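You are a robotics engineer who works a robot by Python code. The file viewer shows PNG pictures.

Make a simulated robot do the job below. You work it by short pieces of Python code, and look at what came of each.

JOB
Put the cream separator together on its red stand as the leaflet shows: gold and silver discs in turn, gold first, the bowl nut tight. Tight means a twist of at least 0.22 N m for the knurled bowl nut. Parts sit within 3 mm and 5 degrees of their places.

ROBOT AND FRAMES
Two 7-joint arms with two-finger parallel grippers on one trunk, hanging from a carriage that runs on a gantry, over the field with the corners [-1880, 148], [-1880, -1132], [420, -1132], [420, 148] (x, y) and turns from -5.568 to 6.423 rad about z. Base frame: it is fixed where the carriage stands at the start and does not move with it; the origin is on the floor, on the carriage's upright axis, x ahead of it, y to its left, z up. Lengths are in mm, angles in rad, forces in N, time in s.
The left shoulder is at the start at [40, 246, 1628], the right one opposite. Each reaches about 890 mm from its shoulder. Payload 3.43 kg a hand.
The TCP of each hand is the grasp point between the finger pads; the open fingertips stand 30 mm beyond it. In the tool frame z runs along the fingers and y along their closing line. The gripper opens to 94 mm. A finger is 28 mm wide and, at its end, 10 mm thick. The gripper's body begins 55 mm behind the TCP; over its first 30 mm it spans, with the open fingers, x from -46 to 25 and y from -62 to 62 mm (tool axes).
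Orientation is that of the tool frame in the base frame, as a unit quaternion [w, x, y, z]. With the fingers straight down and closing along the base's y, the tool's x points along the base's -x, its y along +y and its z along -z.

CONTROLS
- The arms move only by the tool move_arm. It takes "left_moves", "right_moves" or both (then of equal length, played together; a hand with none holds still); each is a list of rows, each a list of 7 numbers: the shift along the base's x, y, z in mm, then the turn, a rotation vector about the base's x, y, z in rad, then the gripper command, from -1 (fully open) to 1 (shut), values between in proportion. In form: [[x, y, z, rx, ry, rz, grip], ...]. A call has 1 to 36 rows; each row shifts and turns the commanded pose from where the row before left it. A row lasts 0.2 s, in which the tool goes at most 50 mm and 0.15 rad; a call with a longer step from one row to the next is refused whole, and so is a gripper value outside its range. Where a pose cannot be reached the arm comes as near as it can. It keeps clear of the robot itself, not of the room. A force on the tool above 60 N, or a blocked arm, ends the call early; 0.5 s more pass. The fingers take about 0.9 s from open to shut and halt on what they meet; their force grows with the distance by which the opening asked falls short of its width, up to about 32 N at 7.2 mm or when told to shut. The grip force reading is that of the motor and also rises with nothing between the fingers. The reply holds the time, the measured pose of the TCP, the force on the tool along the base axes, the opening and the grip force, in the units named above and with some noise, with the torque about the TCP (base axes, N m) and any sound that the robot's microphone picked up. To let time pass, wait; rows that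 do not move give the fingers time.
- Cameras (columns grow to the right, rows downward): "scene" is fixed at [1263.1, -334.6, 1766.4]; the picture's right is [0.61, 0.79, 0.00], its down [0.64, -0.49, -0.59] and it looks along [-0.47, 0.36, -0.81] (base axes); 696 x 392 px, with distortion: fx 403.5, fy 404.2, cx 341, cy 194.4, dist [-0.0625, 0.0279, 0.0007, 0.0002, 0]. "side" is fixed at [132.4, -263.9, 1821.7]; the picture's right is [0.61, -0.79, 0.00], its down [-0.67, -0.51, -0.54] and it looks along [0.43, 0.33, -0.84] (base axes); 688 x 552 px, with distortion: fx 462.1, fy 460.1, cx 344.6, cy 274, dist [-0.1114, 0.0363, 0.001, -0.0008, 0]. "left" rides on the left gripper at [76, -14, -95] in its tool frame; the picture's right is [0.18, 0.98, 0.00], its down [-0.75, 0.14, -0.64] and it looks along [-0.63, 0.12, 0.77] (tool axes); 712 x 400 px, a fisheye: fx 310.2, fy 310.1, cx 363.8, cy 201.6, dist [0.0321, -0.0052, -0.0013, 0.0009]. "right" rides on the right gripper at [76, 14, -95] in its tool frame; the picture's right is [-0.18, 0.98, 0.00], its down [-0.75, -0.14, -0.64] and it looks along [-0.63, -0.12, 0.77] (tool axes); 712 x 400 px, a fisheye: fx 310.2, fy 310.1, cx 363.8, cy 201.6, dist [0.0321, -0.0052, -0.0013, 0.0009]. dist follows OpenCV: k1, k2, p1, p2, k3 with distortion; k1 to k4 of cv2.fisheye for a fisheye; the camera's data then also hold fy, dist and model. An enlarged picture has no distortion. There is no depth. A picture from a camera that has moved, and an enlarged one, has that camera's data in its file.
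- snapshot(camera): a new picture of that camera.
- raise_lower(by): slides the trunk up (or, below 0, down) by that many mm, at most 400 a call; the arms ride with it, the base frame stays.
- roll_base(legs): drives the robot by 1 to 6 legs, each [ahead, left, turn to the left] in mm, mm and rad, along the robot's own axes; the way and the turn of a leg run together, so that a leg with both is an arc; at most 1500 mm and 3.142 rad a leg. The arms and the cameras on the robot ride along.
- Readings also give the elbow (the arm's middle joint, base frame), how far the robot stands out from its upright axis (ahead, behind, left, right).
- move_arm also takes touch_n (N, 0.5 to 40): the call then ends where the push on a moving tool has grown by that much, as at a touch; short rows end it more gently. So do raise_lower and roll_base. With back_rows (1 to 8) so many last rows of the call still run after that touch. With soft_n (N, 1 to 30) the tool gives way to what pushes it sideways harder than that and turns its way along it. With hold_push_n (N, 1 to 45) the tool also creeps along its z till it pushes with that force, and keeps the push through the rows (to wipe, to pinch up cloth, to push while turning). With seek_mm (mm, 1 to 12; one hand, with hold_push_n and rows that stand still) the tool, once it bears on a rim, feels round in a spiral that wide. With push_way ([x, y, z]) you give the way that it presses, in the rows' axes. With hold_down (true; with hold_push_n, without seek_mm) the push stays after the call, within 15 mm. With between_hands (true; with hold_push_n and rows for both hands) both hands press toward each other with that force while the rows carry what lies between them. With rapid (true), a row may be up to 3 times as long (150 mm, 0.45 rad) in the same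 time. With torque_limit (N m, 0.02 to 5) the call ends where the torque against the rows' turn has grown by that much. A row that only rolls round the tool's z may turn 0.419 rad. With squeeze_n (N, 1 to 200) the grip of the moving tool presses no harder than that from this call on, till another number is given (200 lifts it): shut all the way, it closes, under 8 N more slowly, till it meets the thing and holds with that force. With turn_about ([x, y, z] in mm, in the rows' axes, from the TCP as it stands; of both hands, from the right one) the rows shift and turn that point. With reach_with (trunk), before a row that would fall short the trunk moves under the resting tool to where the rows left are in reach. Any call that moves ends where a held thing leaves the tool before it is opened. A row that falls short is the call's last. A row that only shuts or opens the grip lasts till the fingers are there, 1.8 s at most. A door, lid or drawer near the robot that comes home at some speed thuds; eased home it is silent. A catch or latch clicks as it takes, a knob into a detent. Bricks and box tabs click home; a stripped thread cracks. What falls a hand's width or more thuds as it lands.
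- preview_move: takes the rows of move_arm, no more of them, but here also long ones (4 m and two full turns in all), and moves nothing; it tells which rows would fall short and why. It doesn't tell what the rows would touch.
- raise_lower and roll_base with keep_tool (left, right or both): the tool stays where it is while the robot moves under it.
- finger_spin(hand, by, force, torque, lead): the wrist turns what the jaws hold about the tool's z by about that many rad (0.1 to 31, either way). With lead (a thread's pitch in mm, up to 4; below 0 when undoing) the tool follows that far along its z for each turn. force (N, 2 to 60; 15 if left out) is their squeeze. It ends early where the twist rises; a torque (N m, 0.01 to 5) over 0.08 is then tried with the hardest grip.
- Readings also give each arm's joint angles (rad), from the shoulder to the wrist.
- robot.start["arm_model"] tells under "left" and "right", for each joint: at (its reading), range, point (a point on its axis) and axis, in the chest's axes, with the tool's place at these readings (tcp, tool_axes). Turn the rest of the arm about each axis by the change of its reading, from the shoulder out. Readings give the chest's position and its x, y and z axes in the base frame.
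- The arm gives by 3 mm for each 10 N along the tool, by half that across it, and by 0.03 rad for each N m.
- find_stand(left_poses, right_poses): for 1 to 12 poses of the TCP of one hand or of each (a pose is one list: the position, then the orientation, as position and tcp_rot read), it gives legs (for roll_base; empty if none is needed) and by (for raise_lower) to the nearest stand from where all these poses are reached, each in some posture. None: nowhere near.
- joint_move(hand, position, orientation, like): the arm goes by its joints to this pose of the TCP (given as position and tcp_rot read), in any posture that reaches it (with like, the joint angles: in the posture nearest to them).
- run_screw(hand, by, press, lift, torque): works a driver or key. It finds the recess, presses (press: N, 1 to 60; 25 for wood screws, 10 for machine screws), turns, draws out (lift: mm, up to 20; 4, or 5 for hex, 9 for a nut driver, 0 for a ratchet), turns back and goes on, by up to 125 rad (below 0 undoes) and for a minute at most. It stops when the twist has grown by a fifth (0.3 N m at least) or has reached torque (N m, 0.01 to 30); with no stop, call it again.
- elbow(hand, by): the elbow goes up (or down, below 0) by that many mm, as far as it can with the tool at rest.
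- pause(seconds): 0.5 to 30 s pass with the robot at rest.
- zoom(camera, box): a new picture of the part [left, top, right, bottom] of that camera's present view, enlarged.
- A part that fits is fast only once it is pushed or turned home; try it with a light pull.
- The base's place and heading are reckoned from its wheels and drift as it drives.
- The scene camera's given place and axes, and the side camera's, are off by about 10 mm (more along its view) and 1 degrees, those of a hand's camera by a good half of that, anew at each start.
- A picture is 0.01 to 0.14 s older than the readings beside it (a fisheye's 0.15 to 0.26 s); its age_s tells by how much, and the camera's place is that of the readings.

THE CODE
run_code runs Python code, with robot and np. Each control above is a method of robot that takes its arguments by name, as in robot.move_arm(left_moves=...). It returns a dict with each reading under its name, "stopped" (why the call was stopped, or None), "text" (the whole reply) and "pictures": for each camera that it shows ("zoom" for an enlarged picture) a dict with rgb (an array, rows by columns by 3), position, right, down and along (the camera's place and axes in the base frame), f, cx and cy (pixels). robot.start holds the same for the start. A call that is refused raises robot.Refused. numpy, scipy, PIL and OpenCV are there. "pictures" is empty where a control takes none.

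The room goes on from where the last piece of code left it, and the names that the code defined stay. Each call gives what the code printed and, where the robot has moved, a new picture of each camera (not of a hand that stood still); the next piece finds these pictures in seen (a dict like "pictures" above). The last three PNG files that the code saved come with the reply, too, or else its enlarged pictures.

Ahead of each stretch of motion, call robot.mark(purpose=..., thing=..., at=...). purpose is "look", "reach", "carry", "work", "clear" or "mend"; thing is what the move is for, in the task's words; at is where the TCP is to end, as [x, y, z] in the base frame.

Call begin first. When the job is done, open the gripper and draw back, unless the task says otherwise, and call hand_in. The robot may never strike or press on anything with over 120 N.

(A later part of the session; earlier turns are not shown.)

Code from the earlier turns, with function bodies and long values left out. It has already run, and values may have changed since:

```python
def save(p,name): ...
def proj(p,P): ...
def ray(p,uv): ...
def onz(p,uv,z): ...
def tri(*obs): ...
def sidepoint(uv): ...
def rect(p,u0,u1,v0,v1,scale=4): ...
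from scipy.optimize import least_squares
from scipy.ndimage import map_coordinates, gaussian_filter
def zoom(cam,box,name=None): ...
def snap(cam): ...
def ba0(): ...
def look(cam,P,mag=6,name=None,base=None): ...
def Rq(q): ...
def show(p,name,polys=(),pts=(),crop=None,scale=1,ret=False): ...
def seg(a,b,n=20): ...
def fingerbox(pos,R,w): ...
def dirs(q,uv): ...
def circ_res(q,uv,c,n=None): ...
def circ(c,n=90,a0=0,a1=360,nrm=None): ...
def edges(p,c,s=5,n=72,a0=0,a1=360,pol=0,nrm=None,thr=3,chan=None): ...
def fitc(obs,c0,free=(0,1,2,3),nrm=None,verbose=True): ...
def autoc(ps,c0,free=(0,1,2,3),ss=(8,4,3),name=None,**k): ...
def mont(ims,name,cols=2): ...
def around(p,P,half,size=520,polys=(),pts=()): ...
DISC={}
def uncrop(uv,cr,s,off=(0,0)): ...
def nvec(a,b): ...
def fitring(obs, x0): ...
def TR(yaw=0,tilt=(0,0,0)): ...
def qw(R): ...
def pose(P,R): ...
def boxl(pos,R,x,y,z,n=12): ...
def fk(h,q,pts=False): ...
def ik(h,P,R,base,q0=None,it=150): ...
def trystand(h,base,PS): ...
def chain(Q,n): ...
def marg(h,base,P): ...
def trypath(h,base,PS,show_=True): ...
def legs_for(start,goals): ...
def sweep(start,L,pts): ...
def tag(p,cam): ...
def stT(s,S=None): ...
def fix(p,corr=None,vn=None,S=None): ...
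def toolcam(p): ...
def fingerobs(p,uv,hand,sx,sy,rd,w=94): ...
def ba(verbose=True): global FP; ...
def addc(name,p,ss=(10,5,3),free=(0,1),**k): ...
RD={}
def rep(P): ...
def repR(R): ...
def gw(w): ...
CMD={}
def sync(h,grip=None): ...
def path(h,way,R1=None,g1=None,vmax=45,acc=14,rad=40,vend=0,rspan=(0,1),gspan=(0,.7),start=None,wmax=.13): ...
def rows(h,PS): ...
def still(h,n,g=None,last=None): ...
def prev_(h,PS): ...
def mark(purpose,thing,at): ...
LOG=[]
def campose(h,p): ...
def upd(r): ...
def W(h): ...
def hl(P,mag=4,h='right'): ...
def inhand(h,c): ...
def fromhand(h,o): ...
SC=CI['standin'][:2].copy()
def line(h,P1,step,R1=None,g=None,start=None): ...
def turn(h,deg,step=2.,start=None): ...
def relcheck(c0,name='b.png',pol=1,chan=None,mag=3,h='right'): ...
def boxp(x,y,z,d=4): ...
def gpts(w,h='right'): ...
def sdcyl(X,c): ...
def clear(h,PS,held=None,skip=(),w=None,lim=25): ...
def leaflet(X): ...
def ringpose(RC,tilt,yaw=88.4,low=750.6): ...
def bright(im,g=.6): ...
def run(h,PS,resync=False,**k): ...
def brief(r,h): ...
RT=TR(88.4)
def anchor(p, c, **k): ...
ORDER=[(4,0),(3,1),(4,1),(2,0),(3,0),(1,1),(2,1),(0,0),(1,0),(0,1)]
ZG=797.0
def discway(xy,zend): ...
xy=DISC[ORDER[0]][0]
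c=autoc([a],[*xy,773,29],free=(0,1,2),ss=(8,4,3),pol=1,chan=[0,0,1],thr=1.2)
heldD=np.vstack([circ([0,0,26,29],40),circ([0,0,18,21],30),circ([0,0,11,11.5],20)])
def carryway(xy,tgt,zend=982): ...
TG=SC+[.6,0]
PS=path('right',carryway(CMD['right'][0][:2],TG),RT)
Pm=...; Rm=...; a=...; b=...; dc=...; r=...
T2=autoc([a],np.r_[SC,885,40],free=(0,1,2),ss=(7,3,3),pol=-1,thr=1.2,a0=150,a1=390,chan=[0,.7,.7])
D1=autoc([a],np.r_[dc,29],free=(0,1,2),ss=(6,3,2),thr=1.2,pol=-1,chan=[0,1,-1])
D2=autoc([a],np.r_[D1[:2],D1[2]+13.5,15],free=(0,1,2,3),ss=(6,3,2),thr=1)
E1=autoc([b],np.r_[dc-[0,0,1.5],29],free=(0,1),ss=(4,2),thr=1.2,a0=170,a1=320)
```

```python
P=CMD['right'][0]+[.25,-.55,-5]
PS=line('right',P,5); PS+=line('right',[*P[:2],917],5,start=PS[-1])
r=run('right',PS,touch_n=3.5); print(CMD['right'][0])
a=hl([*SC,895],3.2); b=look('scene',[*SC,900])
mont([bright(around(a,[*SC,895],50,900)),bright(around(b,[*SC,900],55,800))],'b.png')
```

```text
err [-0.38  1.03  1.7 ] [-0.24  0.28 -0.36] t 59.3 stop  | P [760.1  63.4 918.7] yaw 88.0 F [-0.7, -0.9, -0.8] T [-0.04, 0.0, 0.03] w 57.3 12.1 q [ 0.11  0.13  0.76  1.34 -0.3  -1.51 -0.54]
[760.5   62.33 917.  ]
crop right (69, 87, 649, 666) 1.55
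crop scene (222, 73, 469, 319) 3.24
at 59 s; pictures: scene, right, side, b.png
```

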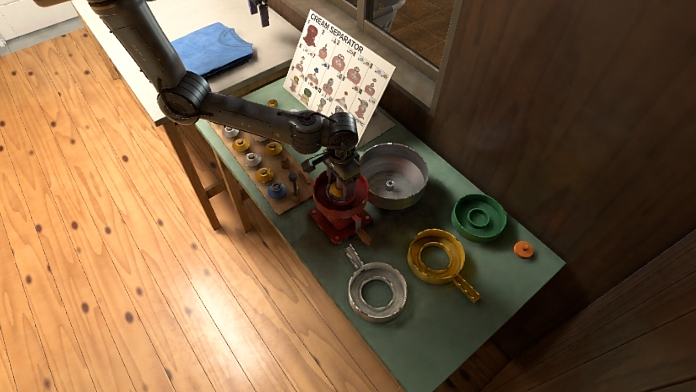

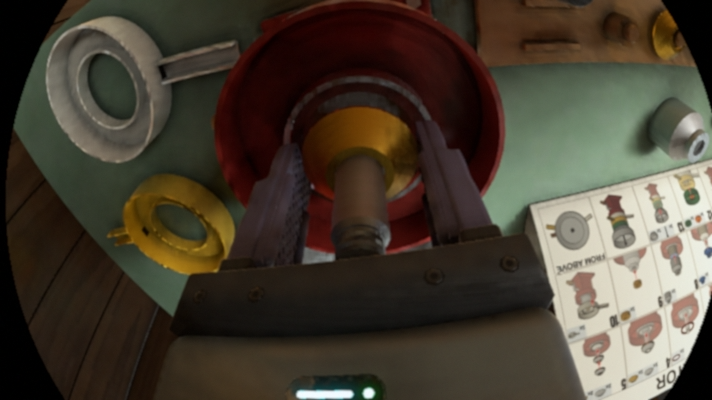

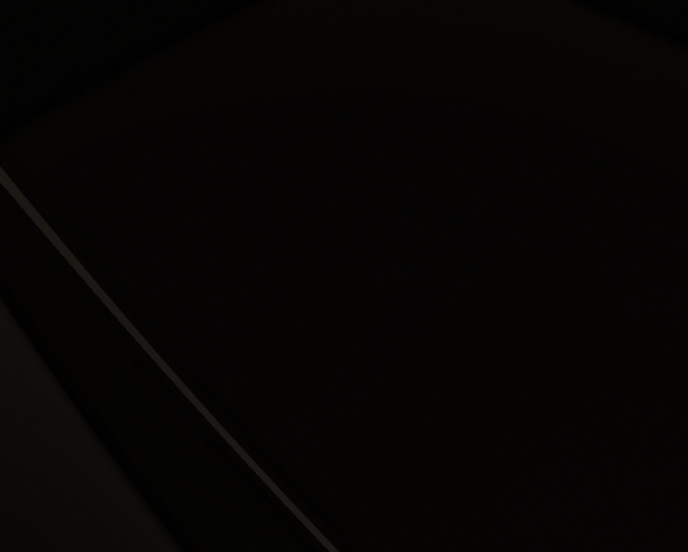

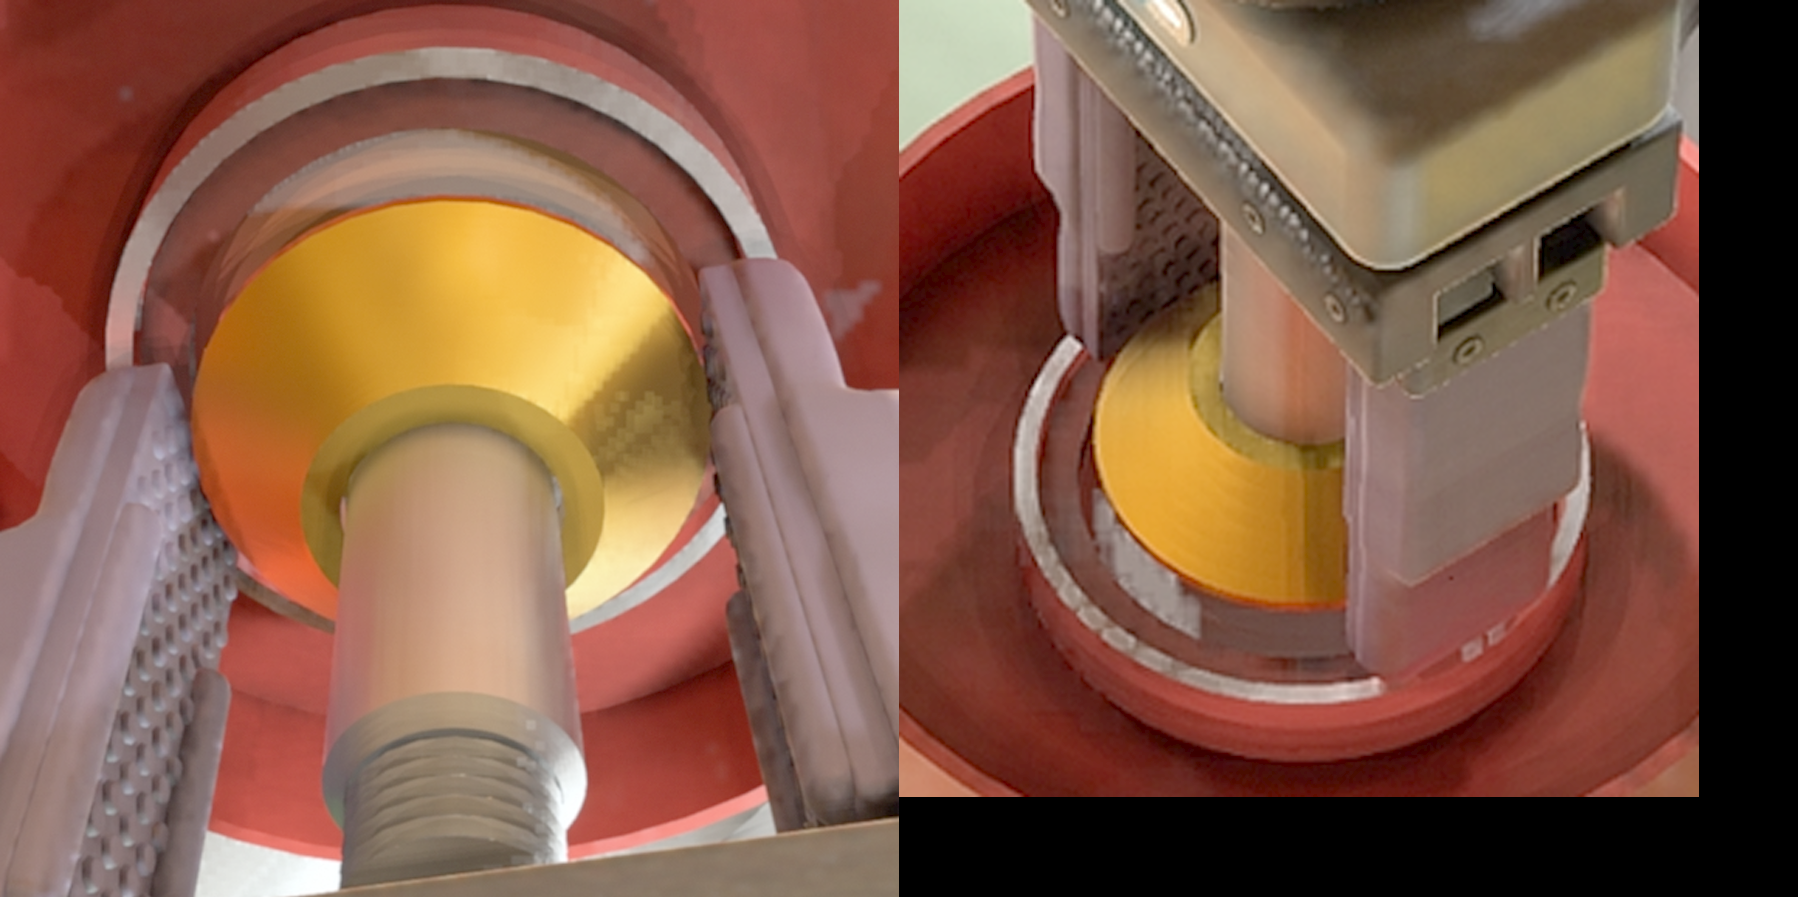

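```python
mark('clear','gold disc 1',[*SC,1005])
r=run('right',still('right',2,gw(66)))
def stackz(z0,a=None):
    a=hl([*SC,z0+5],3.2) if a is None else a
    T=autoc([a],np.r_[SC,885,40],free=(0,1,2),ss=(7,3,3),pol=-1,thr=1.2,a0=200,a1=340,chan=[0,.7,.7])
    best=None
    for z in np.arange(z0-6,z0+14,1.5):
        c=np.r_[T[:2],z+13+T[2]-885,15.9]; uv=edges(a,c,2.5,n=40,a0=180,a1=360,thr=1)
        sc_=(np.abs(circ_res(fix(a),uv,fitc([(a,uv)],c,(2,),verbose=False)))<.8).sum() if len(uv)>5 else 0
        if best is None or sc_>best[0]: best=(sc_,c)
    c=autoc([a],best[1],free=(2,),ss=(3,2),n=40,a0=180,a1=360,thr=1); print('rim top z',round(c[2]-13-(T[2]-885),1),best[0])
    return a,T,c
a,T,c=stackz(880); b=look('scene',[*SC,900])
L=[circ(c,40),circ([*c[:2],c[2]-13,29],60)]
mont([bright(around(a,[*SC,890],50,900,L)),bright(around(b,[*SC,895],55,800,L))],'b.png')
```

```text
err [-0.24  1.06  1.94] [-0.22  0.25 -0.36] t 60.3 stop  | P [760.3  63.4 918.9] yaw 88.0 F [0.8, -0.1, -0.9] T [-0.02, -0.01, 0.0] w 66.2 0.1 q [ 0.11  0.13  0.76  1.34 -0.3  -1.51 -0.54]
  circle [759.54  63.19 886.5   40.  ] [('right', 71, 0.17)]
  circle [759.54  63.18 886.5   40.  ] [('right', 71, 0.17)]
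  circle [759.54  63.18 897.02  15.9 ] [('right', 40, 0.13)]
rim top z 882.5 39
crop right (78, 118, 638, 678) 1.61
crop scene (223, 80, 468, 326) 3.25
at 60 s; pictures: scene, right, side, b.png
```

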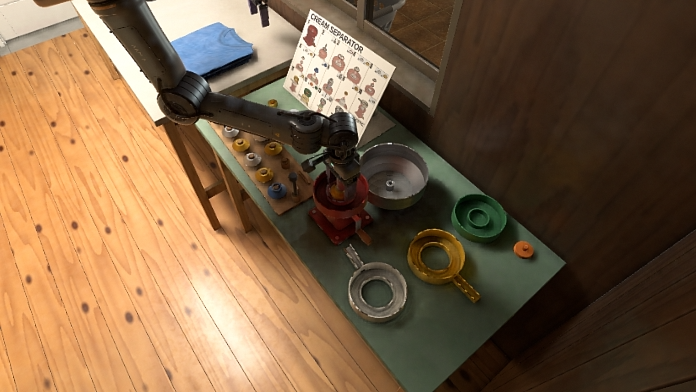

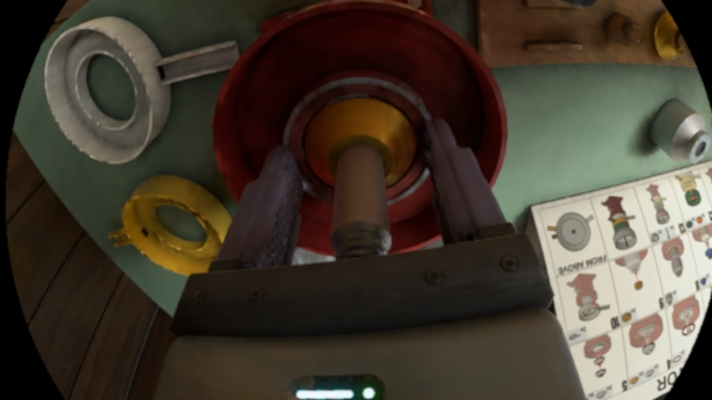

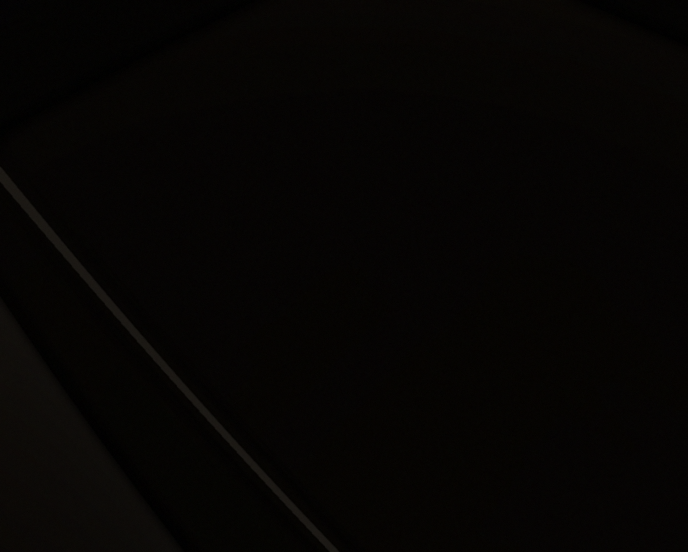

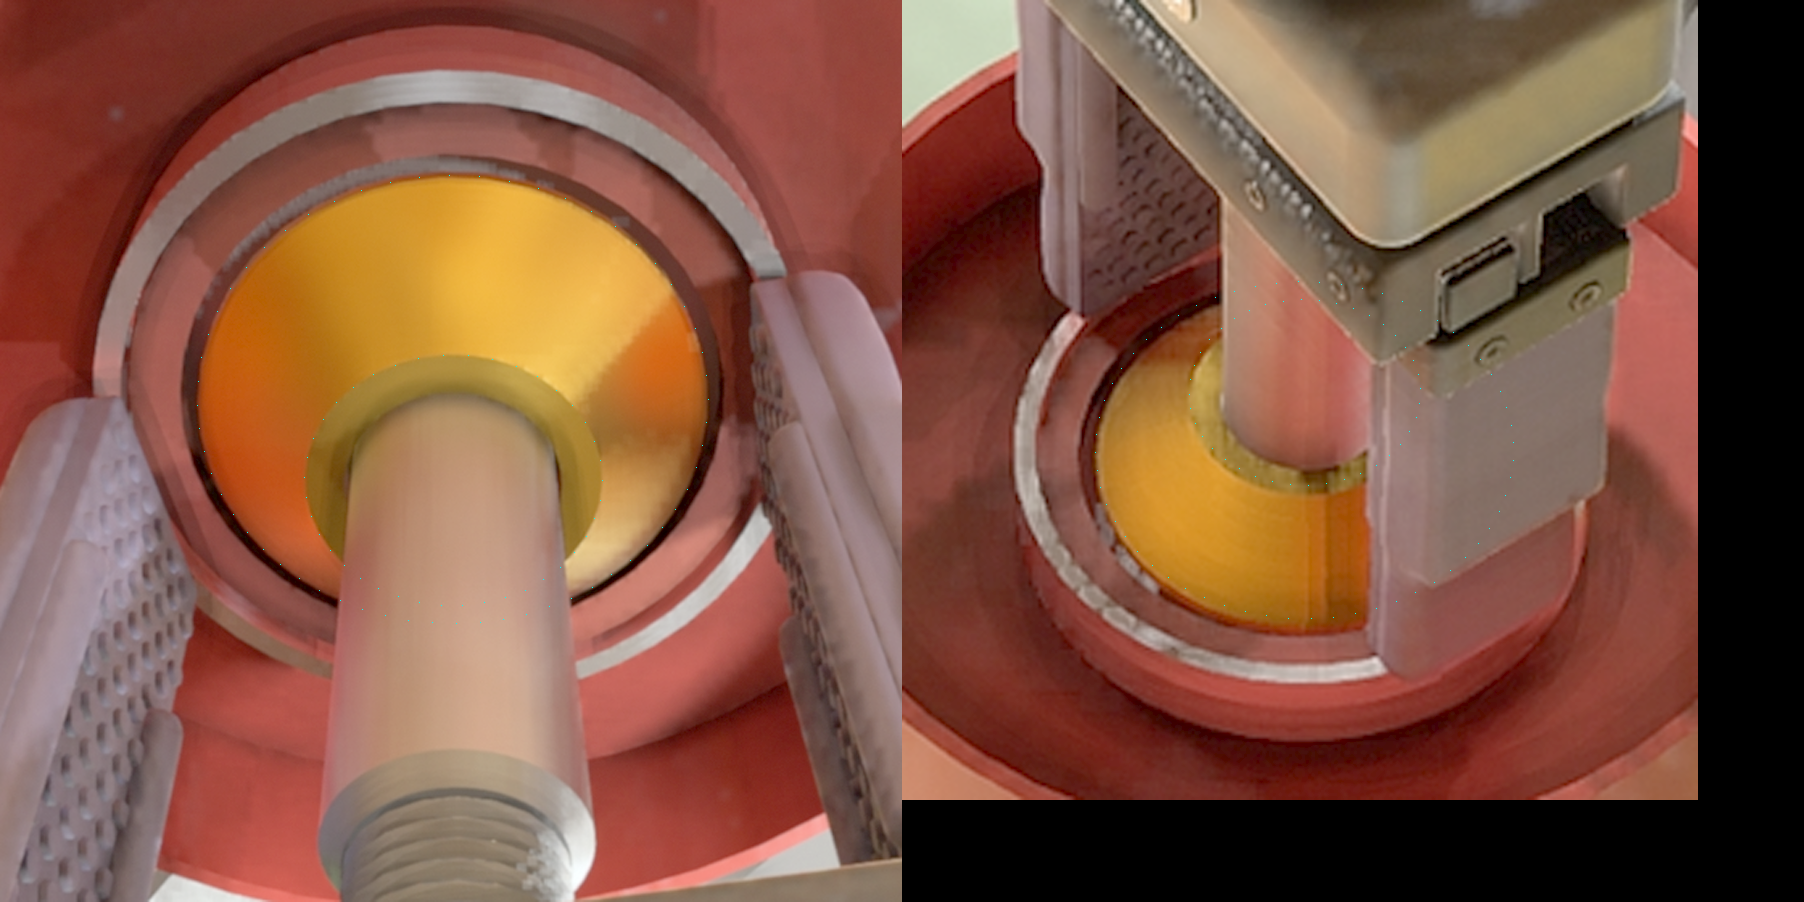

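```python
src8='''
import io,contextlib
def quiet(f,*a,**k):
    with contextlib.redirect_stdout(io.StringIO()): return f(*a,**k)
def fitmulti(p,c0,parts,ss=(7,4,2.5,2),free=(0,1,2)):
    c=np.array(c0[:3],float); q=fix(p); free=list(free)
    for s in ss:
        E=[edges(p,np.r_[c[:2],c[2]+dz,r],s,n=60,a0=a0,a1=a1,thr=1,**(kw[0] if kw else {})) for dz,r,a0,a1,*kw in parts]
        def res(x):
            y=c.copy(); y[free]=x; return np.concatenate([circ_res(q,uv,np.r_[y[:2],y[2]+pt[0],pt[1]]) for uv,pt in zip(E,parts) if len(uv)])
        o=least_squares(res,c[free],loss='cauchy',f_scale=.7); c[free]=o.x
    return c,float((np.abs(o.fun)<1).sum()/(60*len(parts)))
GB_=dict(chan=[0,.7,.7])
TRAY=[(0,40,165,375,dict(pol=-1,**GB_)),(0,37,165,375,dict(pol=1,**GB_))]
DPARTS=[(0,29,0,360),(13,15.9,0,360),(13,11.5,180,360)]
def discway(xy,zend):
    P=CMD['right'][0]; u=(xy-P[:2])/np.linalg.norm(xy-P[:2]); d=np.linalg.norm(xy-P[:2])
    return [[*P[:2],1024,30],[*(P[:2]+u*min(150,d*.45)),1005,80],[*(xy-u*6),880,70],[*xy,835,20],[*xy,zend]]
def fetch(i,name):
    xy=DISC[ORDER[i]][0]+POFF
    PS=path('right',discway(xy,ZG),RT,gw(66),gspan=(0,1)); PS+=still('right',1,1,PS[-1]); clear('right',PS[:-1],lim=12,skip=('tray',))
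    k=next(j for j,p in enumerate(PS) if p[0][2]>990)
    mark('reach',name,[*xy,ZG]); r=run('right',PS,squeeze_n=14)
    assert not r['stopped'] and 56<r['right_gripper_width']<58.6,'grip'
    a=hl([*xy,778],4); c,ql=fitmulti(a,fromhand('right',[0,0,24.5]),DPARTS); o=inhand('right',c); print('in hand',o,ql)
    assert ql>.4 and abs(o[2]-24.5)<2.6 and np.hypot(*o[:2])<4,'in hand'
    tg=TGD-(RT.apply([o[0]-OD0[0],0,0]))[:2]
    PS=path('right',carryway(xy,tg),RT); clear('right',PS,held=heldD,w=58,lim=9)
    mark('carry',name,[*SC,zrel()]); r=run('right',PS)
    assert not r['stopped'] and 56<r['right_gripper_width']<58.6,'carry'
    return align()
def align(parts=None,oz=24.5):
    parts=DPARTS if parts is None else parts
    a=hl([*SC,945],3); T,q1=fitmulti(a,np.r_[SC,886],TRAY,ss=(9,5,3,2)); c,q2=fitmulti(a,fromhand('right',[0,0,oz]),parts)
    d=c[:2]-T[:2]; print('tray',T,round(q1,2),'disc',c,round(q2,2),'in hand',inhand('right',c),'rel',d,'rim z',round(c[2]-T[2]+885,1))
    LAST['a']=bright(around(a,[*SC,935],58,600,[circ([*c[:2],c[2]+p_[0],p_[1]],50) for p_ in parts]+[circ([*T,40],60)]))
    return d,min(q1,q2),c[2]-T[2]+885-CMD['right'][0][2]
def zrel(): return max(916.5,STK[-1]+31.5)
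def insert(d,name,dzr=-24.6):
    P=CMD['right'][0]+[-d[0],-d[1],-5]; z=max(916.5,STK[-1]+31.5)
    PS=line('right',P,5); PS+=line('right',[*P[:2],z],5,start=PS[-1])
    r=run('right',PS,touch_n=3.5)
    assert CMD['right'][0][2]<z+2.5,'stopped early'
    mark('clear',name,[*SC,1005]); r=run('right',still('right',2,gw(66)))
    a,T,c=quiet(stackz,STK[-1]+3); STK.append(round(float(c[2]-13-(T[2]-885)),1)); print('stack',STK,'cmd xy',P[:2])
    LAST['b']=bright(quiet(around,a,[*SC,STK[-1]+8],50,600,[circ(c,40),circ([*c[:2],c[2]-13,29],60)]))
'''
exec(src8); LAST={}; STK=[882.5]; POFF=np.array([.5,0.]); TGD=np.array([760.5,62.35]); OD0=np.array([-.15,0.])
d,ql,dzr=fetch(1,'silver disc 1'); mont([LAST['a']],'b.png',1)
```

```text
clearance {}
err [0.79 0.31 0.36] [-0.3   0.17 -0.48] t 65.2 stop  | P [423.  -36.8 797.4] yaw 87.9 F [-0.7, 0.0, 0.7] T [-0.01, -0.01, 0.02] w 57.3 12.7 q [-0.43  0.11 -0.16  1.57 -0.08 -1.13  0.2 ]
in hand [ 1.35  0.43 24.66] 0.8444444444444444
clearance {}
err [0.55 1.95 2.2 ] [-0.19  0.19 -0.53] t 68.7 stop  | P [761.1  65.8 984.2] yaw 87.9 F [-0.1, -0.2, 0.6] T [0.03, -0.01, 0.0] w 57.3 12.4 q [ 0.14  0.09  0.8   1.53 -0.28 -1.7  -0.59]
tray [759.14  63.02 886.25] 0.97 disc [760.58  64.51 959.43] 0.87 in hand [ 1.23  0.39 24.77] rel [1.44 1.49] rim z 958.2
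crop right (86, 94, 630, 638) 1.1
at 69 s; pictures: scene, right, side, b.png
```

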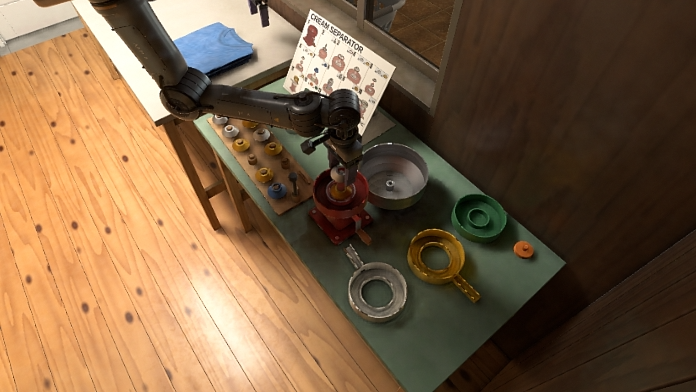

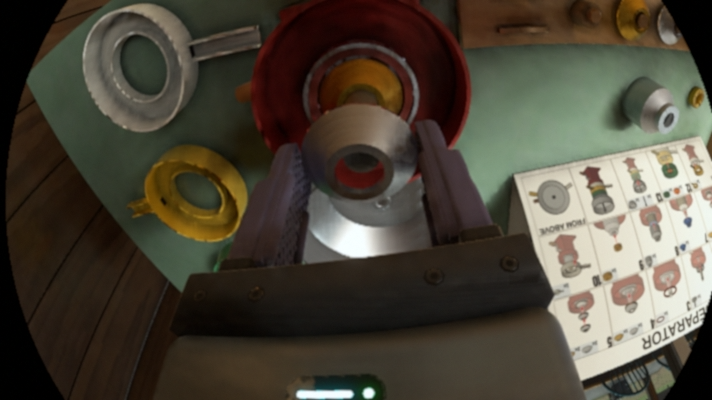

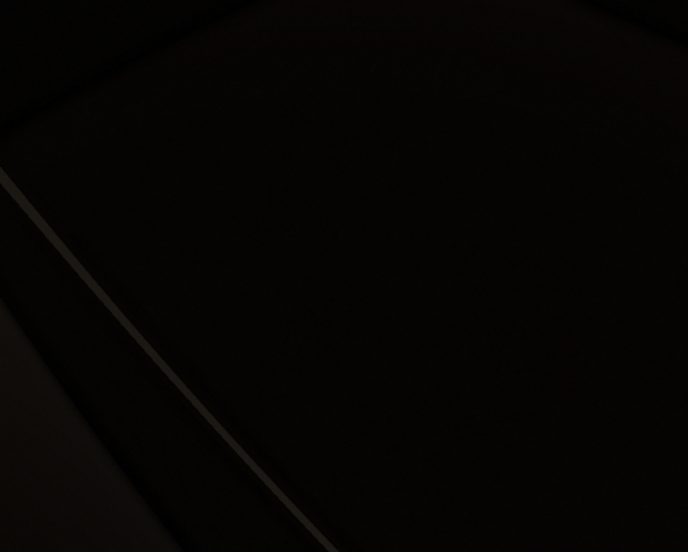

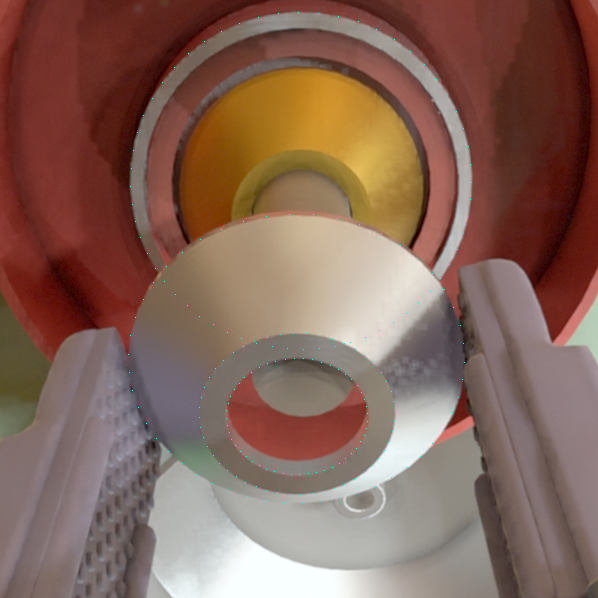

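```python
insert(d,'silver disc 1'); im1=LAST['b']
TGD=TGD-.5*d
d,ql,dzr=fetch(2,'gold disc 2'); mont([im1,LAST['a']],'b.png')
```

```text
err [ 0.79  0.46 -0.57] [-0.24  0.2  -0.53] t 72.0 stop  | P [759.9  62.8 915.9] yaw 87.9 F [0.8, 1.8, 0.5] T [0.01, 0.0, -0.01] w 57.3 12.0 q [ 0.1   0.12  0.76  1.35 -0.26 -1.51 -0.57]
err [ 0.76  0.43 -0.6 ] [-0.25  0.21 -0.53] t 73.2 stop  | P [759.9  62.8 915.9] yaw 87.9 F [-0.1, -0.3, -0.5] T [-0.02, 0.0, 0.0] w 66.2 0.1 q [ 0.1   0.12  0.76  1.35 -0.26 -1.51 -0.57]
stack [882.5, 881.3] cmd xy [759.1   62.36]
clearance {}
err [ 3.26 -2.65 -1.21] [-0.27  0.16 -0.46] t 77.8 stop  | P [503.6 -42.  795.8] yaw 87.9 F [0.7, -0.3, 1.3] T [0.02, 0.0, -0.02] w 57.4 11.6 q [-0.42 -0.02  0.18  1.55 -0.13 -1.13 -0.13]
in hand [-0.34  0.19 24.75] 0.20555555555555555
Traceback (most recent call last):
  File "code64", line 4, in <module>
    d,ql,dzr=fetch(2,'gold disc 2'); mont([im1,LAST['a']],'b.png')
             ~~~~~^^^^^^^^^^^^^^^^^
AssertionError: in hand
at 78 s; pictures: scene, right, side, 231_zoom.png, 235_zoom.png
```

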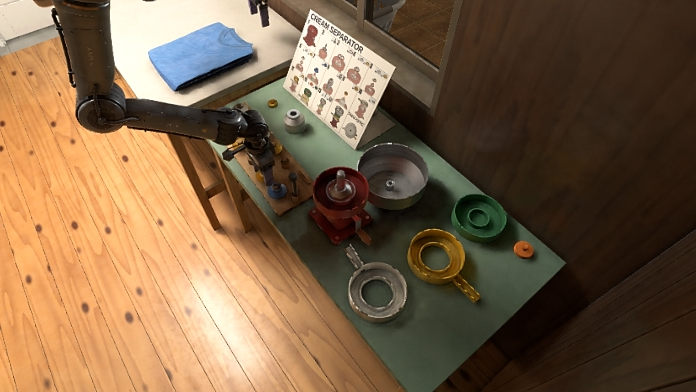

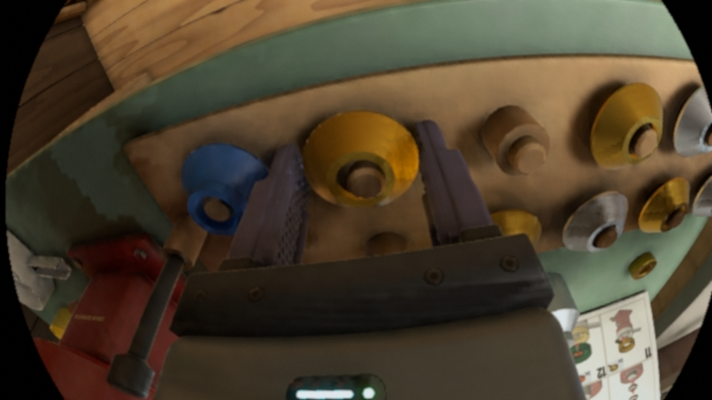

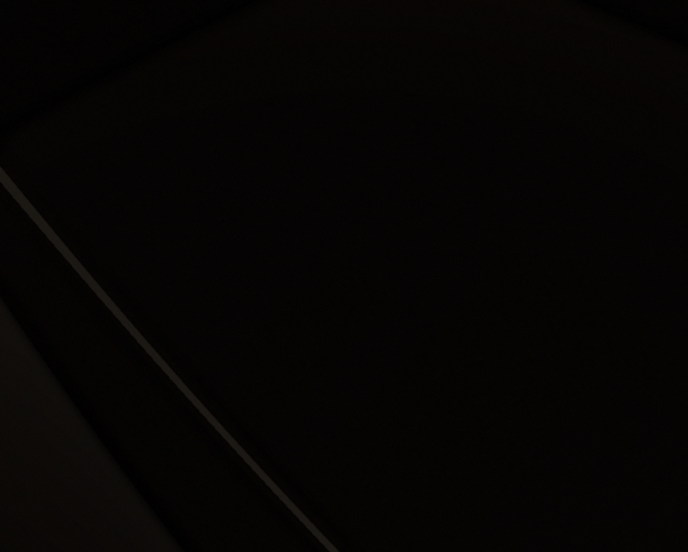

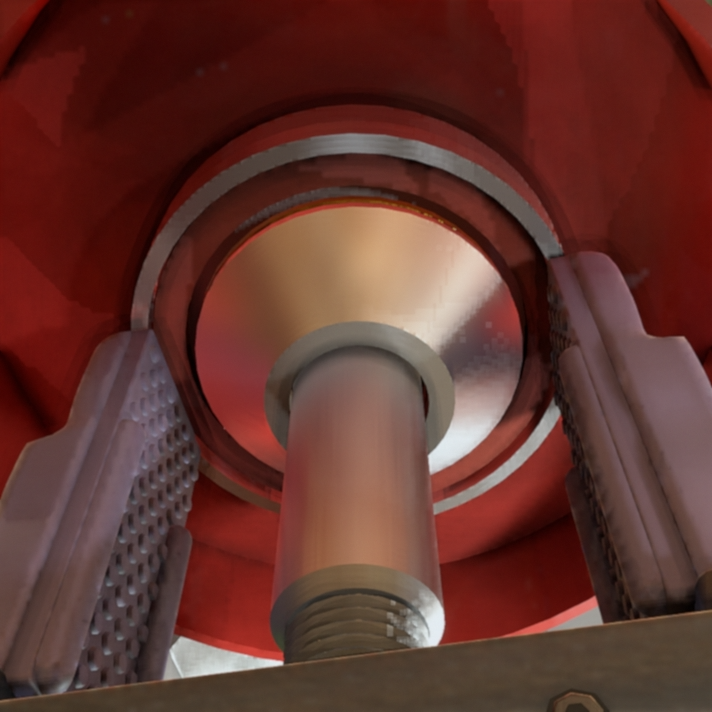

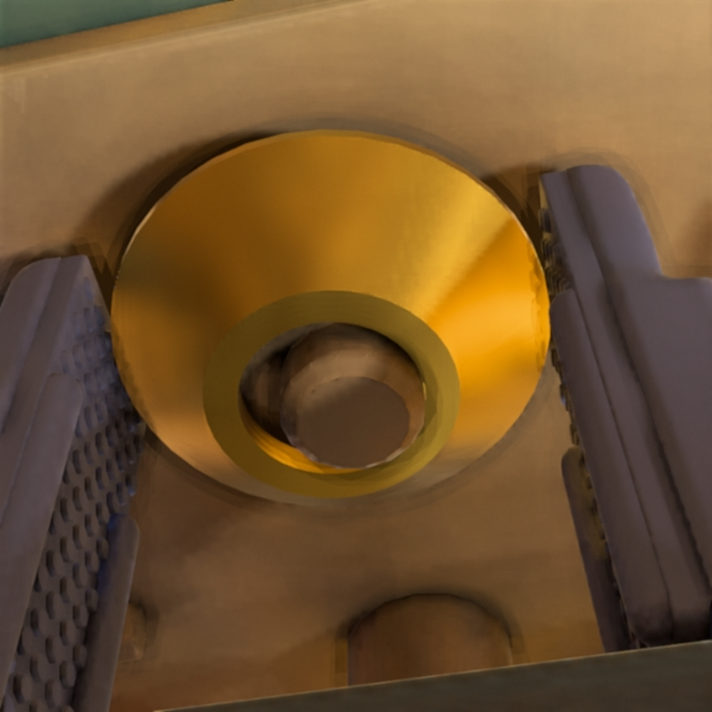

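```python
src9='''
def coarse(p,c0,parts,rng=(5,5,3),st=(.5,.5,1)):
    q=fix(p); im=gaussian_filter((p['rgb']/255.)**.6,(1.5,1.5,0)); gy,gx=np.gradient(im,axis=(0,1)); H,Wd=im.shape[:2]
    Ls=[circ([0,0,pt[0],pt[1]],40,pt[2],pt[3]) for pt in parts]; L=np.vstack(Ls); L2=np.vstack([circ([0,0,pt[0],pt[1]],40,pt[2]+1,pt[3]+1) for pt in parts])
    c0=np.array(c0[:3],float); T=proj(q,L2+c0)-proj(q,L+c0); N=np.stack([T[:,1],-T[:,0]],1); N/=np.linalg.norm(N,axis=1)[:,None]
    g=np.stack(np.meshgrid(*[np.arange(-a,a+1e-6,s) for a,s in zip(rng,st)],indexing='ij'),-1).reshape(-1,3)+c0
    U=proj(q,(g[:,None]+L).reshape(-1,3)).reshape(len(g),-1,2); iu=np.clip(np.round(U[...,0]).astype(int),0,Wd-1); iv=np.clip(np.round(U[...,1]).astype(int),0,H-1)
    S=np.linalg.norm(gx[iv,iu]*N[None,:,0,None]+gy[iv,iu]*N[None,:,1,None],axis=-1); S=np.sqrt(np.minimum(S,.04)).mean(1)
    return g[np.argmax(S)]
def find(p,c0,parts,rng=(5,5,3),free=(0,1,2),st=(.5,.5,1)):
    return fitmulti(p,coarse(p,c0,parts,rng,st),parts,ss=(4,2.5,2),free=free)
'''
exec(src9)
xy=DISC[ORDER[2]][0]
a=hl([*xy,778],4); c,ql=find(a,fromhand('right',[0,0,24.5]),DPARTS); o=inhand('right',c); print('in hand',o,ql)
print(np.array([p for h,p,q in LOG if h=='right']).round(1).T)
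print(RD['robot x, y, heading'],RD['chest position'],RD['trunk travel left (down, up)'])
mont([bright(show(a,None,[circ([*c[:2],c[2]+p_[0],p_[1]],50) for p_ in DPARTS],ret=True)),im1],'b.png')
```

```text
in hand [-1.65  0.46 23.38] 0.8277777777777777
[[-0.5 -1.9 -1.3  1.2 -1.4 -0.8 -1.3 -1.3 -0.   0.5 -0.3 -1.  -1.1 -0.3
   0.7  1.5 -0.2  0.1  0.  -0.7 -0.7  0.7  0.6 -1.1]
 [-0.5  1.   1.2  1.9  2.7 -0.6  0.2  0.2  1.9  0.5  0.9  0.1  0.9  1.8
   0.2  0.2 -0.3  0.1  0.  -0.   0.3  0.7  0.7  1. ]
 [ 0.5 -0.2  0.5 -1.7 -1.1  0.9  0.6  0.7 -1.7 -2.1  0.3  0.6 -0.2 -0.6
   1.3  0.2  1.2 -0.2 -0.2 -0.5  1.9 -1.9 -1.9 -0.2]]
[181.2, -244.9, 1.472] [184.2, -247.3, 1490.0] [-644.0, 137.0]
at 78 s; pictures: b.png
```

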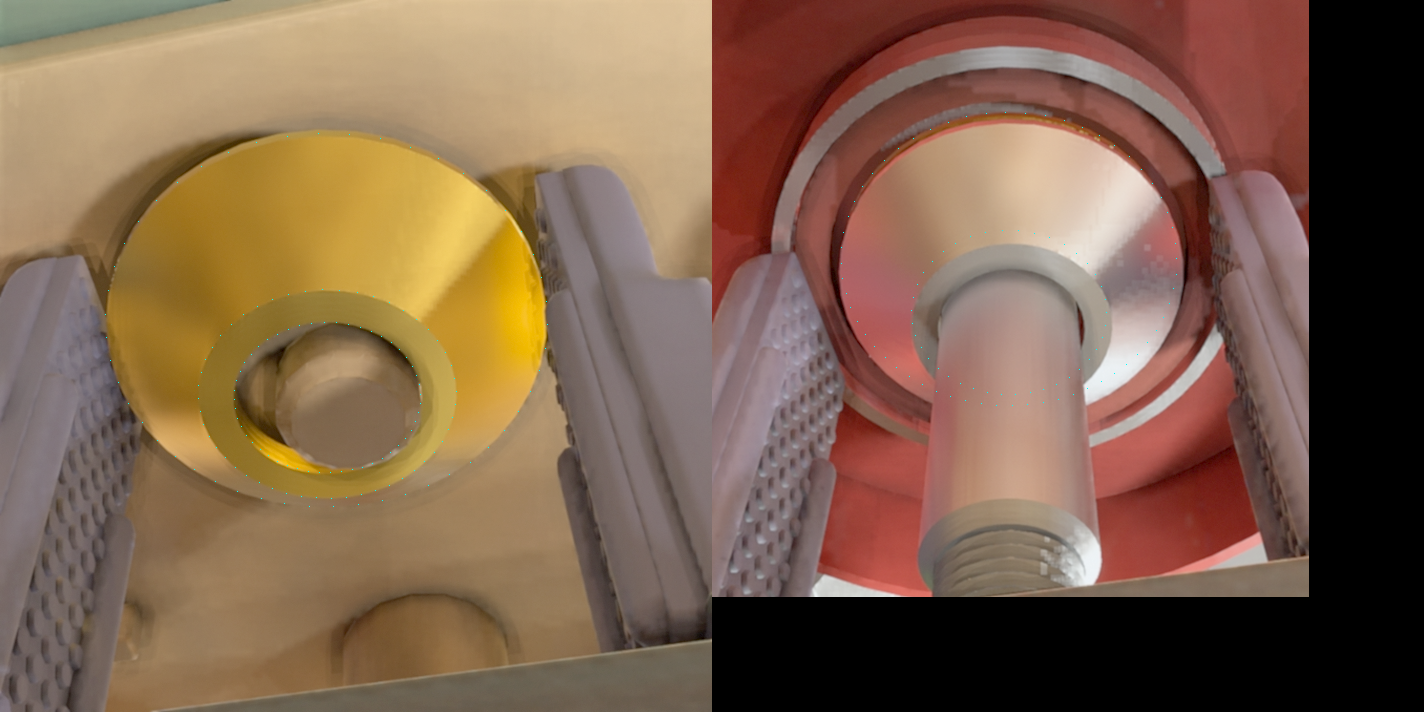

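```python
src10='''
def retrue(h,d,g=.6):
    # d: where a fixed thing is seen minus where it is; pull the tracked command toward the true pose
    CMD[h][0]=CMD[h][0]+g*(W(h)[0]-d-CMD[h][0])
def reach(i,name):
    xy=DISC[ORDER[i]][0]
    PS=path('right',discway(xy,826),RT,gw(66),gspan=(0,1)); clear('right',PS,lim=12,skip=('tray',))
    mark('reach',name,[*xy,ZG]); r=run('right',PS); assert not r['stopped']
    a=hl([*xy,778],4); c,ql=find(a,np.r_[xy,773],DPARTS,rng=(5,5,3)); o=inhand('right',c); print('before grip',o,round(ql,2),'seen off',c-np.r_[xy,773])
    assert ql>.45 and np.abs(c-np.r_[xy,773]).max()<4.5,'look'
    retrue('right',c-np.r_[xy,773])
    P=CMD['right'][0]+RT.apply(o-[0,.45,24.5])
    PS=path('right',[[*P[:2],P[2]+12,10],P],RT); PS+=still('right',1,1,PS[-1]); r=run('right',PS,squeeze_n=14)
    assert not r['stopped'] and 56<r['right_gripper_width']<58.6,'grip'
def carry(name,dx=0):
    a=hl(fromhand('right',[0,0,20]),4); c,ql=find(a,fromhand('right',[0,0,24.5]),DPARTS,rng=(4,4,3)); o=inhand('right',c); print('in hand',o,round(ql,2))
    assert ql>.4 and abs(o[2]-24.5)<2.6 and np.hypot(*o[:2])<4,'in hand'
    tg=SC-RT.apply(o)[:2]; xy=CMD['right'][0][:2]+[dx,0]
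    PS=path('right',carryway(xy,tg),RT); clear('right',PS,held=heldD,w=58,lim=9)
    mark('carry',name,[*SC,zrel()]); r=run('right',PS)
    assert not r['stopped'] and 56<r['right_gripper_width']<58.6,'carry'
    return align(o)
def align(o,parts=None):
    parts=DPARTS if parts is None else parts
    a=hl([*SC,945],3); T,q1=find(a,np.r_[SC,885],TRAY,rng=(4,4,3)); c,q2=find(a,fromhand('right',o),parts,rng=(2,2,2))
    d=c[:2]-T[:2]; print('tray',T,round(q1,2),'part',c,round(q2,2),'in hand',inhand('right',c),'rel',d)
    LAST['a']=bright(quiet(around,a,[*SC,935],58,600,[circ([*c[:2],c[2]+p_[0],p_[1]],50) for p_ in parts]+[circ([*T,40],60)]))
    if q1>.5: retrue('right',T-np.r_[SC,885])
    return d,min(q1,q2),c[2]-T[2]+885-CMD['right'][0][2]
SPARTS=[(0,29,190,350),(13,15.9,165,375),(13,11.5,180,360)]
def stackz(z0):
    a=hl([*SC,z0+5],3.2); TR_=[(dz,r_,205,335,k) for dz,r_,_,_,k in TRAY]
    T,q1=find(a,np.r_[SC,885],TR_,rng=(3,3,3)); c,q2=find(a,np.r_[T[:2],z0+T[2]-885],SPARTS,rng=(1,1,8),st=(.5,.5,.5))
    LAST['b']=bright(quiet(around,a,[*SC,z0+6],50,600,[circ([*c[:2],c[2]+p_[0],p_[1]],50) for p_ in SPARTS]+[circ([*T,40],60)]))
    return round(float(c[2]-T[2]+885),1),c[:2]-T[:2],round(q1,2),round(q2,2)
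def insert(d,name,dzr):
    P=CMD['right'][0]+[-d[0],-d[1],-5]; z=zrel()+(-24.5-dzr)*0
    PS=line('right',P,5); PS+=line('right',[*P[:2],z],5,start=PS[-1])
    r=run('right',PS,touch_n=3.5)
    assert CMD['right'][0][2]<z+2.5,'stopped early'
    mark('clear',name,[*SC,1005]); r=run('right',still('right',2,gw(66)))
    s=stackz(STK[-1]+3.5); STK.append(s[0]); print('stack',STK,s)
'''
exec(src10); STK=[882.5,886.0]
CMD['right'][0]=CMD['right'][0]+[2.5,-1.7,-1.1]
d,ql,dzr=carry('gold disc 2',-1.5); mont([LAST['a']],'b.png',1)
```

```text
in hand [-1.6   0.52 23.2 ] 0.84
clearance {}
err [-3.17  0.82  2.07] [-0.36  0.2  -0.59] t 81.0 stop  | P [757.   62.1 984.1] yaw 87.8 F [0.6, 0.1, 0.5] T [0.0, 0.0, 0.03] w 57.4 11.7 q [ 0.12  0.08  0.78  1.56 -0.21 -1.7  -0.65]
tray [759.71  61.33 882.5 ] 0.99 part [756.5   63.82 960.45] 0.8 in hand [-1.86  0.44 23.6 ] rel [-3.21  2.49]
at 81 s; pictures: scene, right, side, b.png
```

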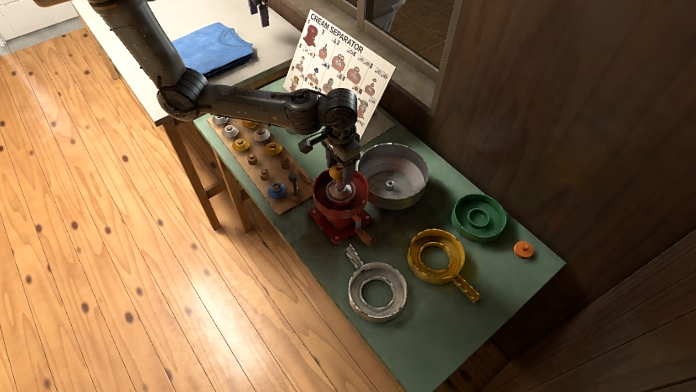

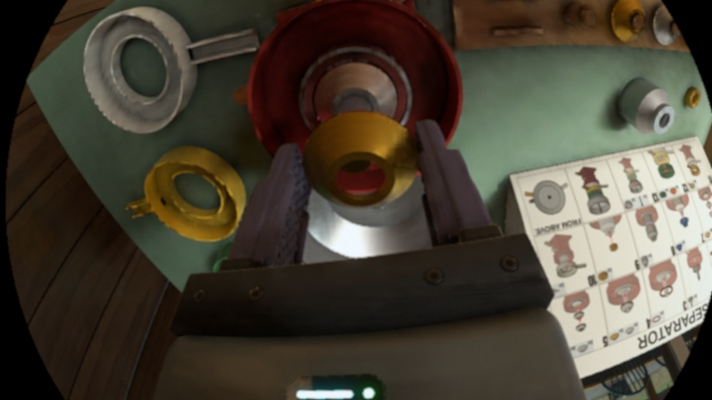

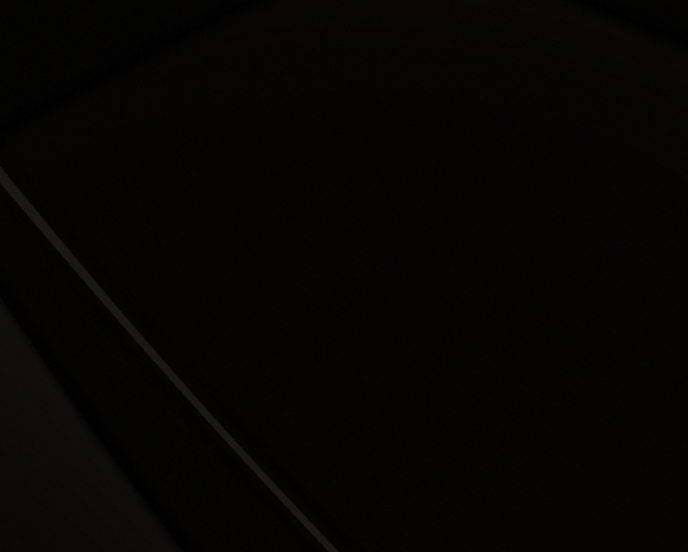

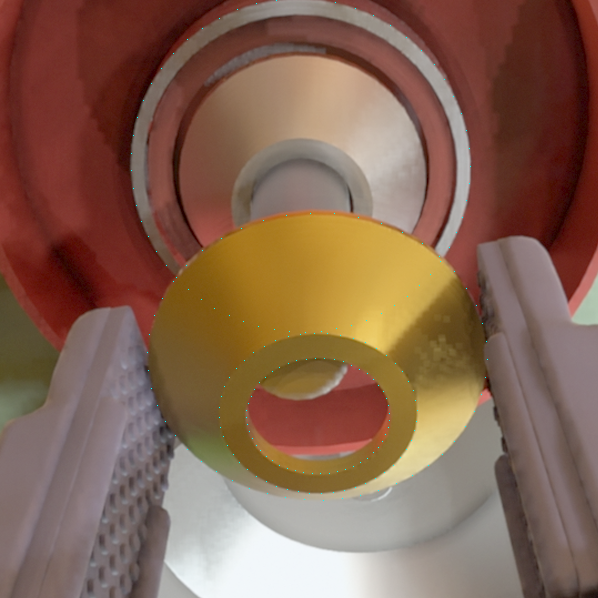

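```python
C_=[CMD['right'][0].copy()]
print(RD['right_position'],RD['chest position'],RD['right_joint angles'])
r=upd(robot.pause(seconds=0.5)); brief(r,'right'); print(r['right_position'],r['chest position'],r['right_joint angles'])
d,ql,dzr=align(np.array([-1.8,.45,23.5])); CMD['right'][0]=C_[0]; print(CMD['right'][0])
```

```text
[755.8, 62.6, 982.3] [184.1, -247.3, 1490.1] [0.119, 0.082, 0.782, 1.555, -0.211, -1.705, -0.646]
t 81.5 stop  | P [756.9  62.1 984.3] yaw 87.8 F [-0.4, 0.1, -0.5] T [0.01, -0.01, -0.02] w 57.4 11.6 q [ 0.12  0.08  0.78  1.56 -0.21 -1.7  -0.65]
[755.7, 62.6, 982.5] [184.1, -247.3, 1490.0] [0.119, 0.08, 0.782, 1.557, -0.211, -1.705, -0.646]
tray [759.51  61.69 886.31] 1.0 part [756.43  63.87 960.66] 0.84 in hand [-1.87  0.43 23.62] rel [-3.08  2.18]
[758.19  62.7  984.74]
at 81 s; pictures: scene, side, 247_zoom.png
```

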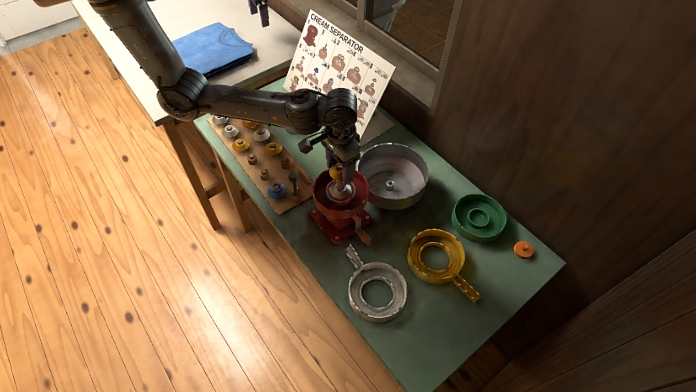

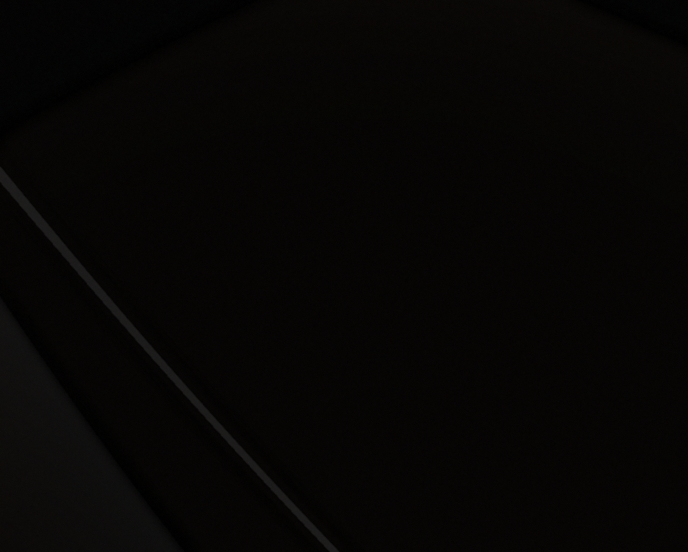

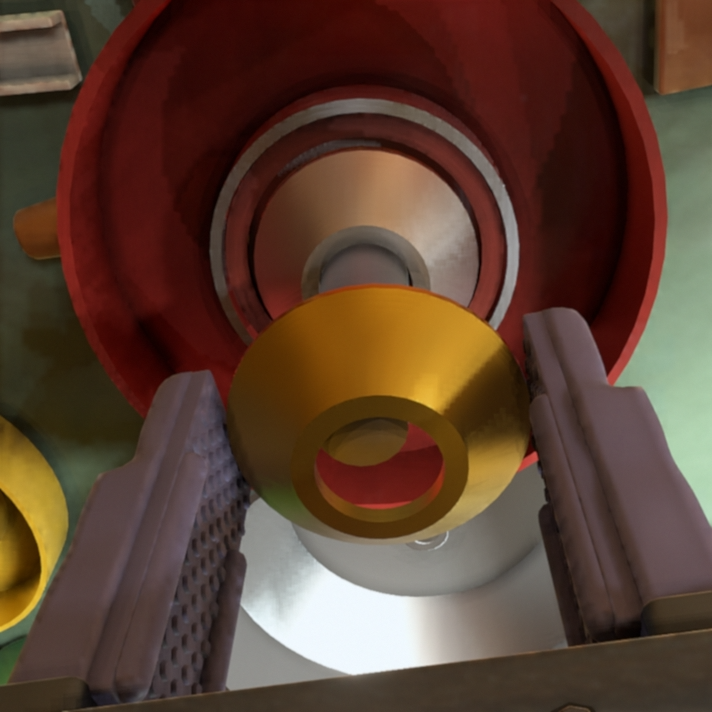

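```python
CMD['right'][0]=np.array([757.5,63.1,983.1])
src11='''
def retrue(h,d,g=.2): CMD[h][0]=CMD[h][0]+g*(W(h)[0]-d-CMD[h][0])
def carryway(xy,tgt,zend=976):
    u=(tgt-xy)/np.linalg.norm(tgt-xy)
    return [[*xy,870,40],[*(tgt-u*min(170,np.linalg.norm(tgt-xy)*.6)),1010,90],[*tgt,1014,24],[*tgt,zend]]
def reach(i,name):
    xy=DISC[ORDER[i]][0]
    PS=path('right',discway(xy,826),RT,gw(66),gspan=(0,1)); clear('right',PS,lim=12,skip=('tray',)); PS+=still('right',1,last=PS[-1])
    mark('reach',name,[*xy,ZG]); r=run('right',PS); assert not r['stopped']
    a=hl([*xy,778],4); c,ql=find(a,np.r_[xy,773],DPARTS,rng=(5,5,4)); o=inhand('right',c); print('before grip',o,round(ql,2),'seen off',c-np.r_[xy,773])
    assert ql>.45 and np.abs(c-np.r_[xy,773]).max()<5,'look'
    P=CMD['right'][0]+RT.apply(o-[0,.45,24.5]); Pn=np.r_[xy+[.45,0],797.5]; print('vision-nominal',P-Pn); P=.65*P+.35*Pn
    PS=path('right',[[*P[:2],P[2]+12,10],P],RT); PS+=still('right',1,1,PS[-1]); r=run('right',PS,squeeze_n=14)
    assert not r['stopped'] and 56<r['right_gripper_width']<58.6,'grip'
def carry(name,dx=0):
    a=hl(fromhand('right',[0,0,20]),4); c,ql=find(a,fromhand('right',[0,0,24.5]),DPARTS,rng=(4,4,3)); o=inhand('right',c); print('in hand',o,round(ql,2))
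    assert ql>.4 and abs(o[2]-24.5)<2.6 and np.hypot(*o[:2])<4,'in hand'
    tg=SC-RT.apply(o)[:2]; xy=CMD['right'][0][:2]+[dx,0]
    PS=path('right',carryway(xy,tg),RT); clear('right',PS,held=heldD,w=58,lim=1); PS+=still('right',1,last=PS[-1])
    mark('carry',name,[*SC,zrel()]); r=run('right',PS)
    assert not r['stopped'] and 56<r['right_gripper_width']<58.6,'carry'
    return align(o)
'''
exec(src11)
insert(d,'gold disc 2',dzr); mont([LAST['b']],'b.png',1)
```

```text
err [-1.06 -0.33 -0.2 ] [-0.33  0.25 -0.46] t 85.0 stop  | P [759.5  60.6 917.3] yaw 87.9 F [0.9, 0.0, 0.2] T [0.01, 0.02, -0.02] w 57.4 11.7 q [ 0.11  0.12  0.75  1.35 -0.2  -1.51 -0.63]
err [-1.1  -0.35 -0.32] [-0.34  0.27 -0.46] t 85.8 stop  | P [759.5  60.6 917.2] yaw 87.9 F [-0.6, 0.6, -0.2] T [0.0, -0.02, -0.02] w 66.4 0.0 q [ 0.11  0.12  0.75  1.35 -0.2  -1.51 -0.63]
stack [882.5, 886.0, 889.5] (889.5, array([0.7 , 0.15]), 0.97, 0.69)
at 86 s; pictures: scene, right, side, b.png
```

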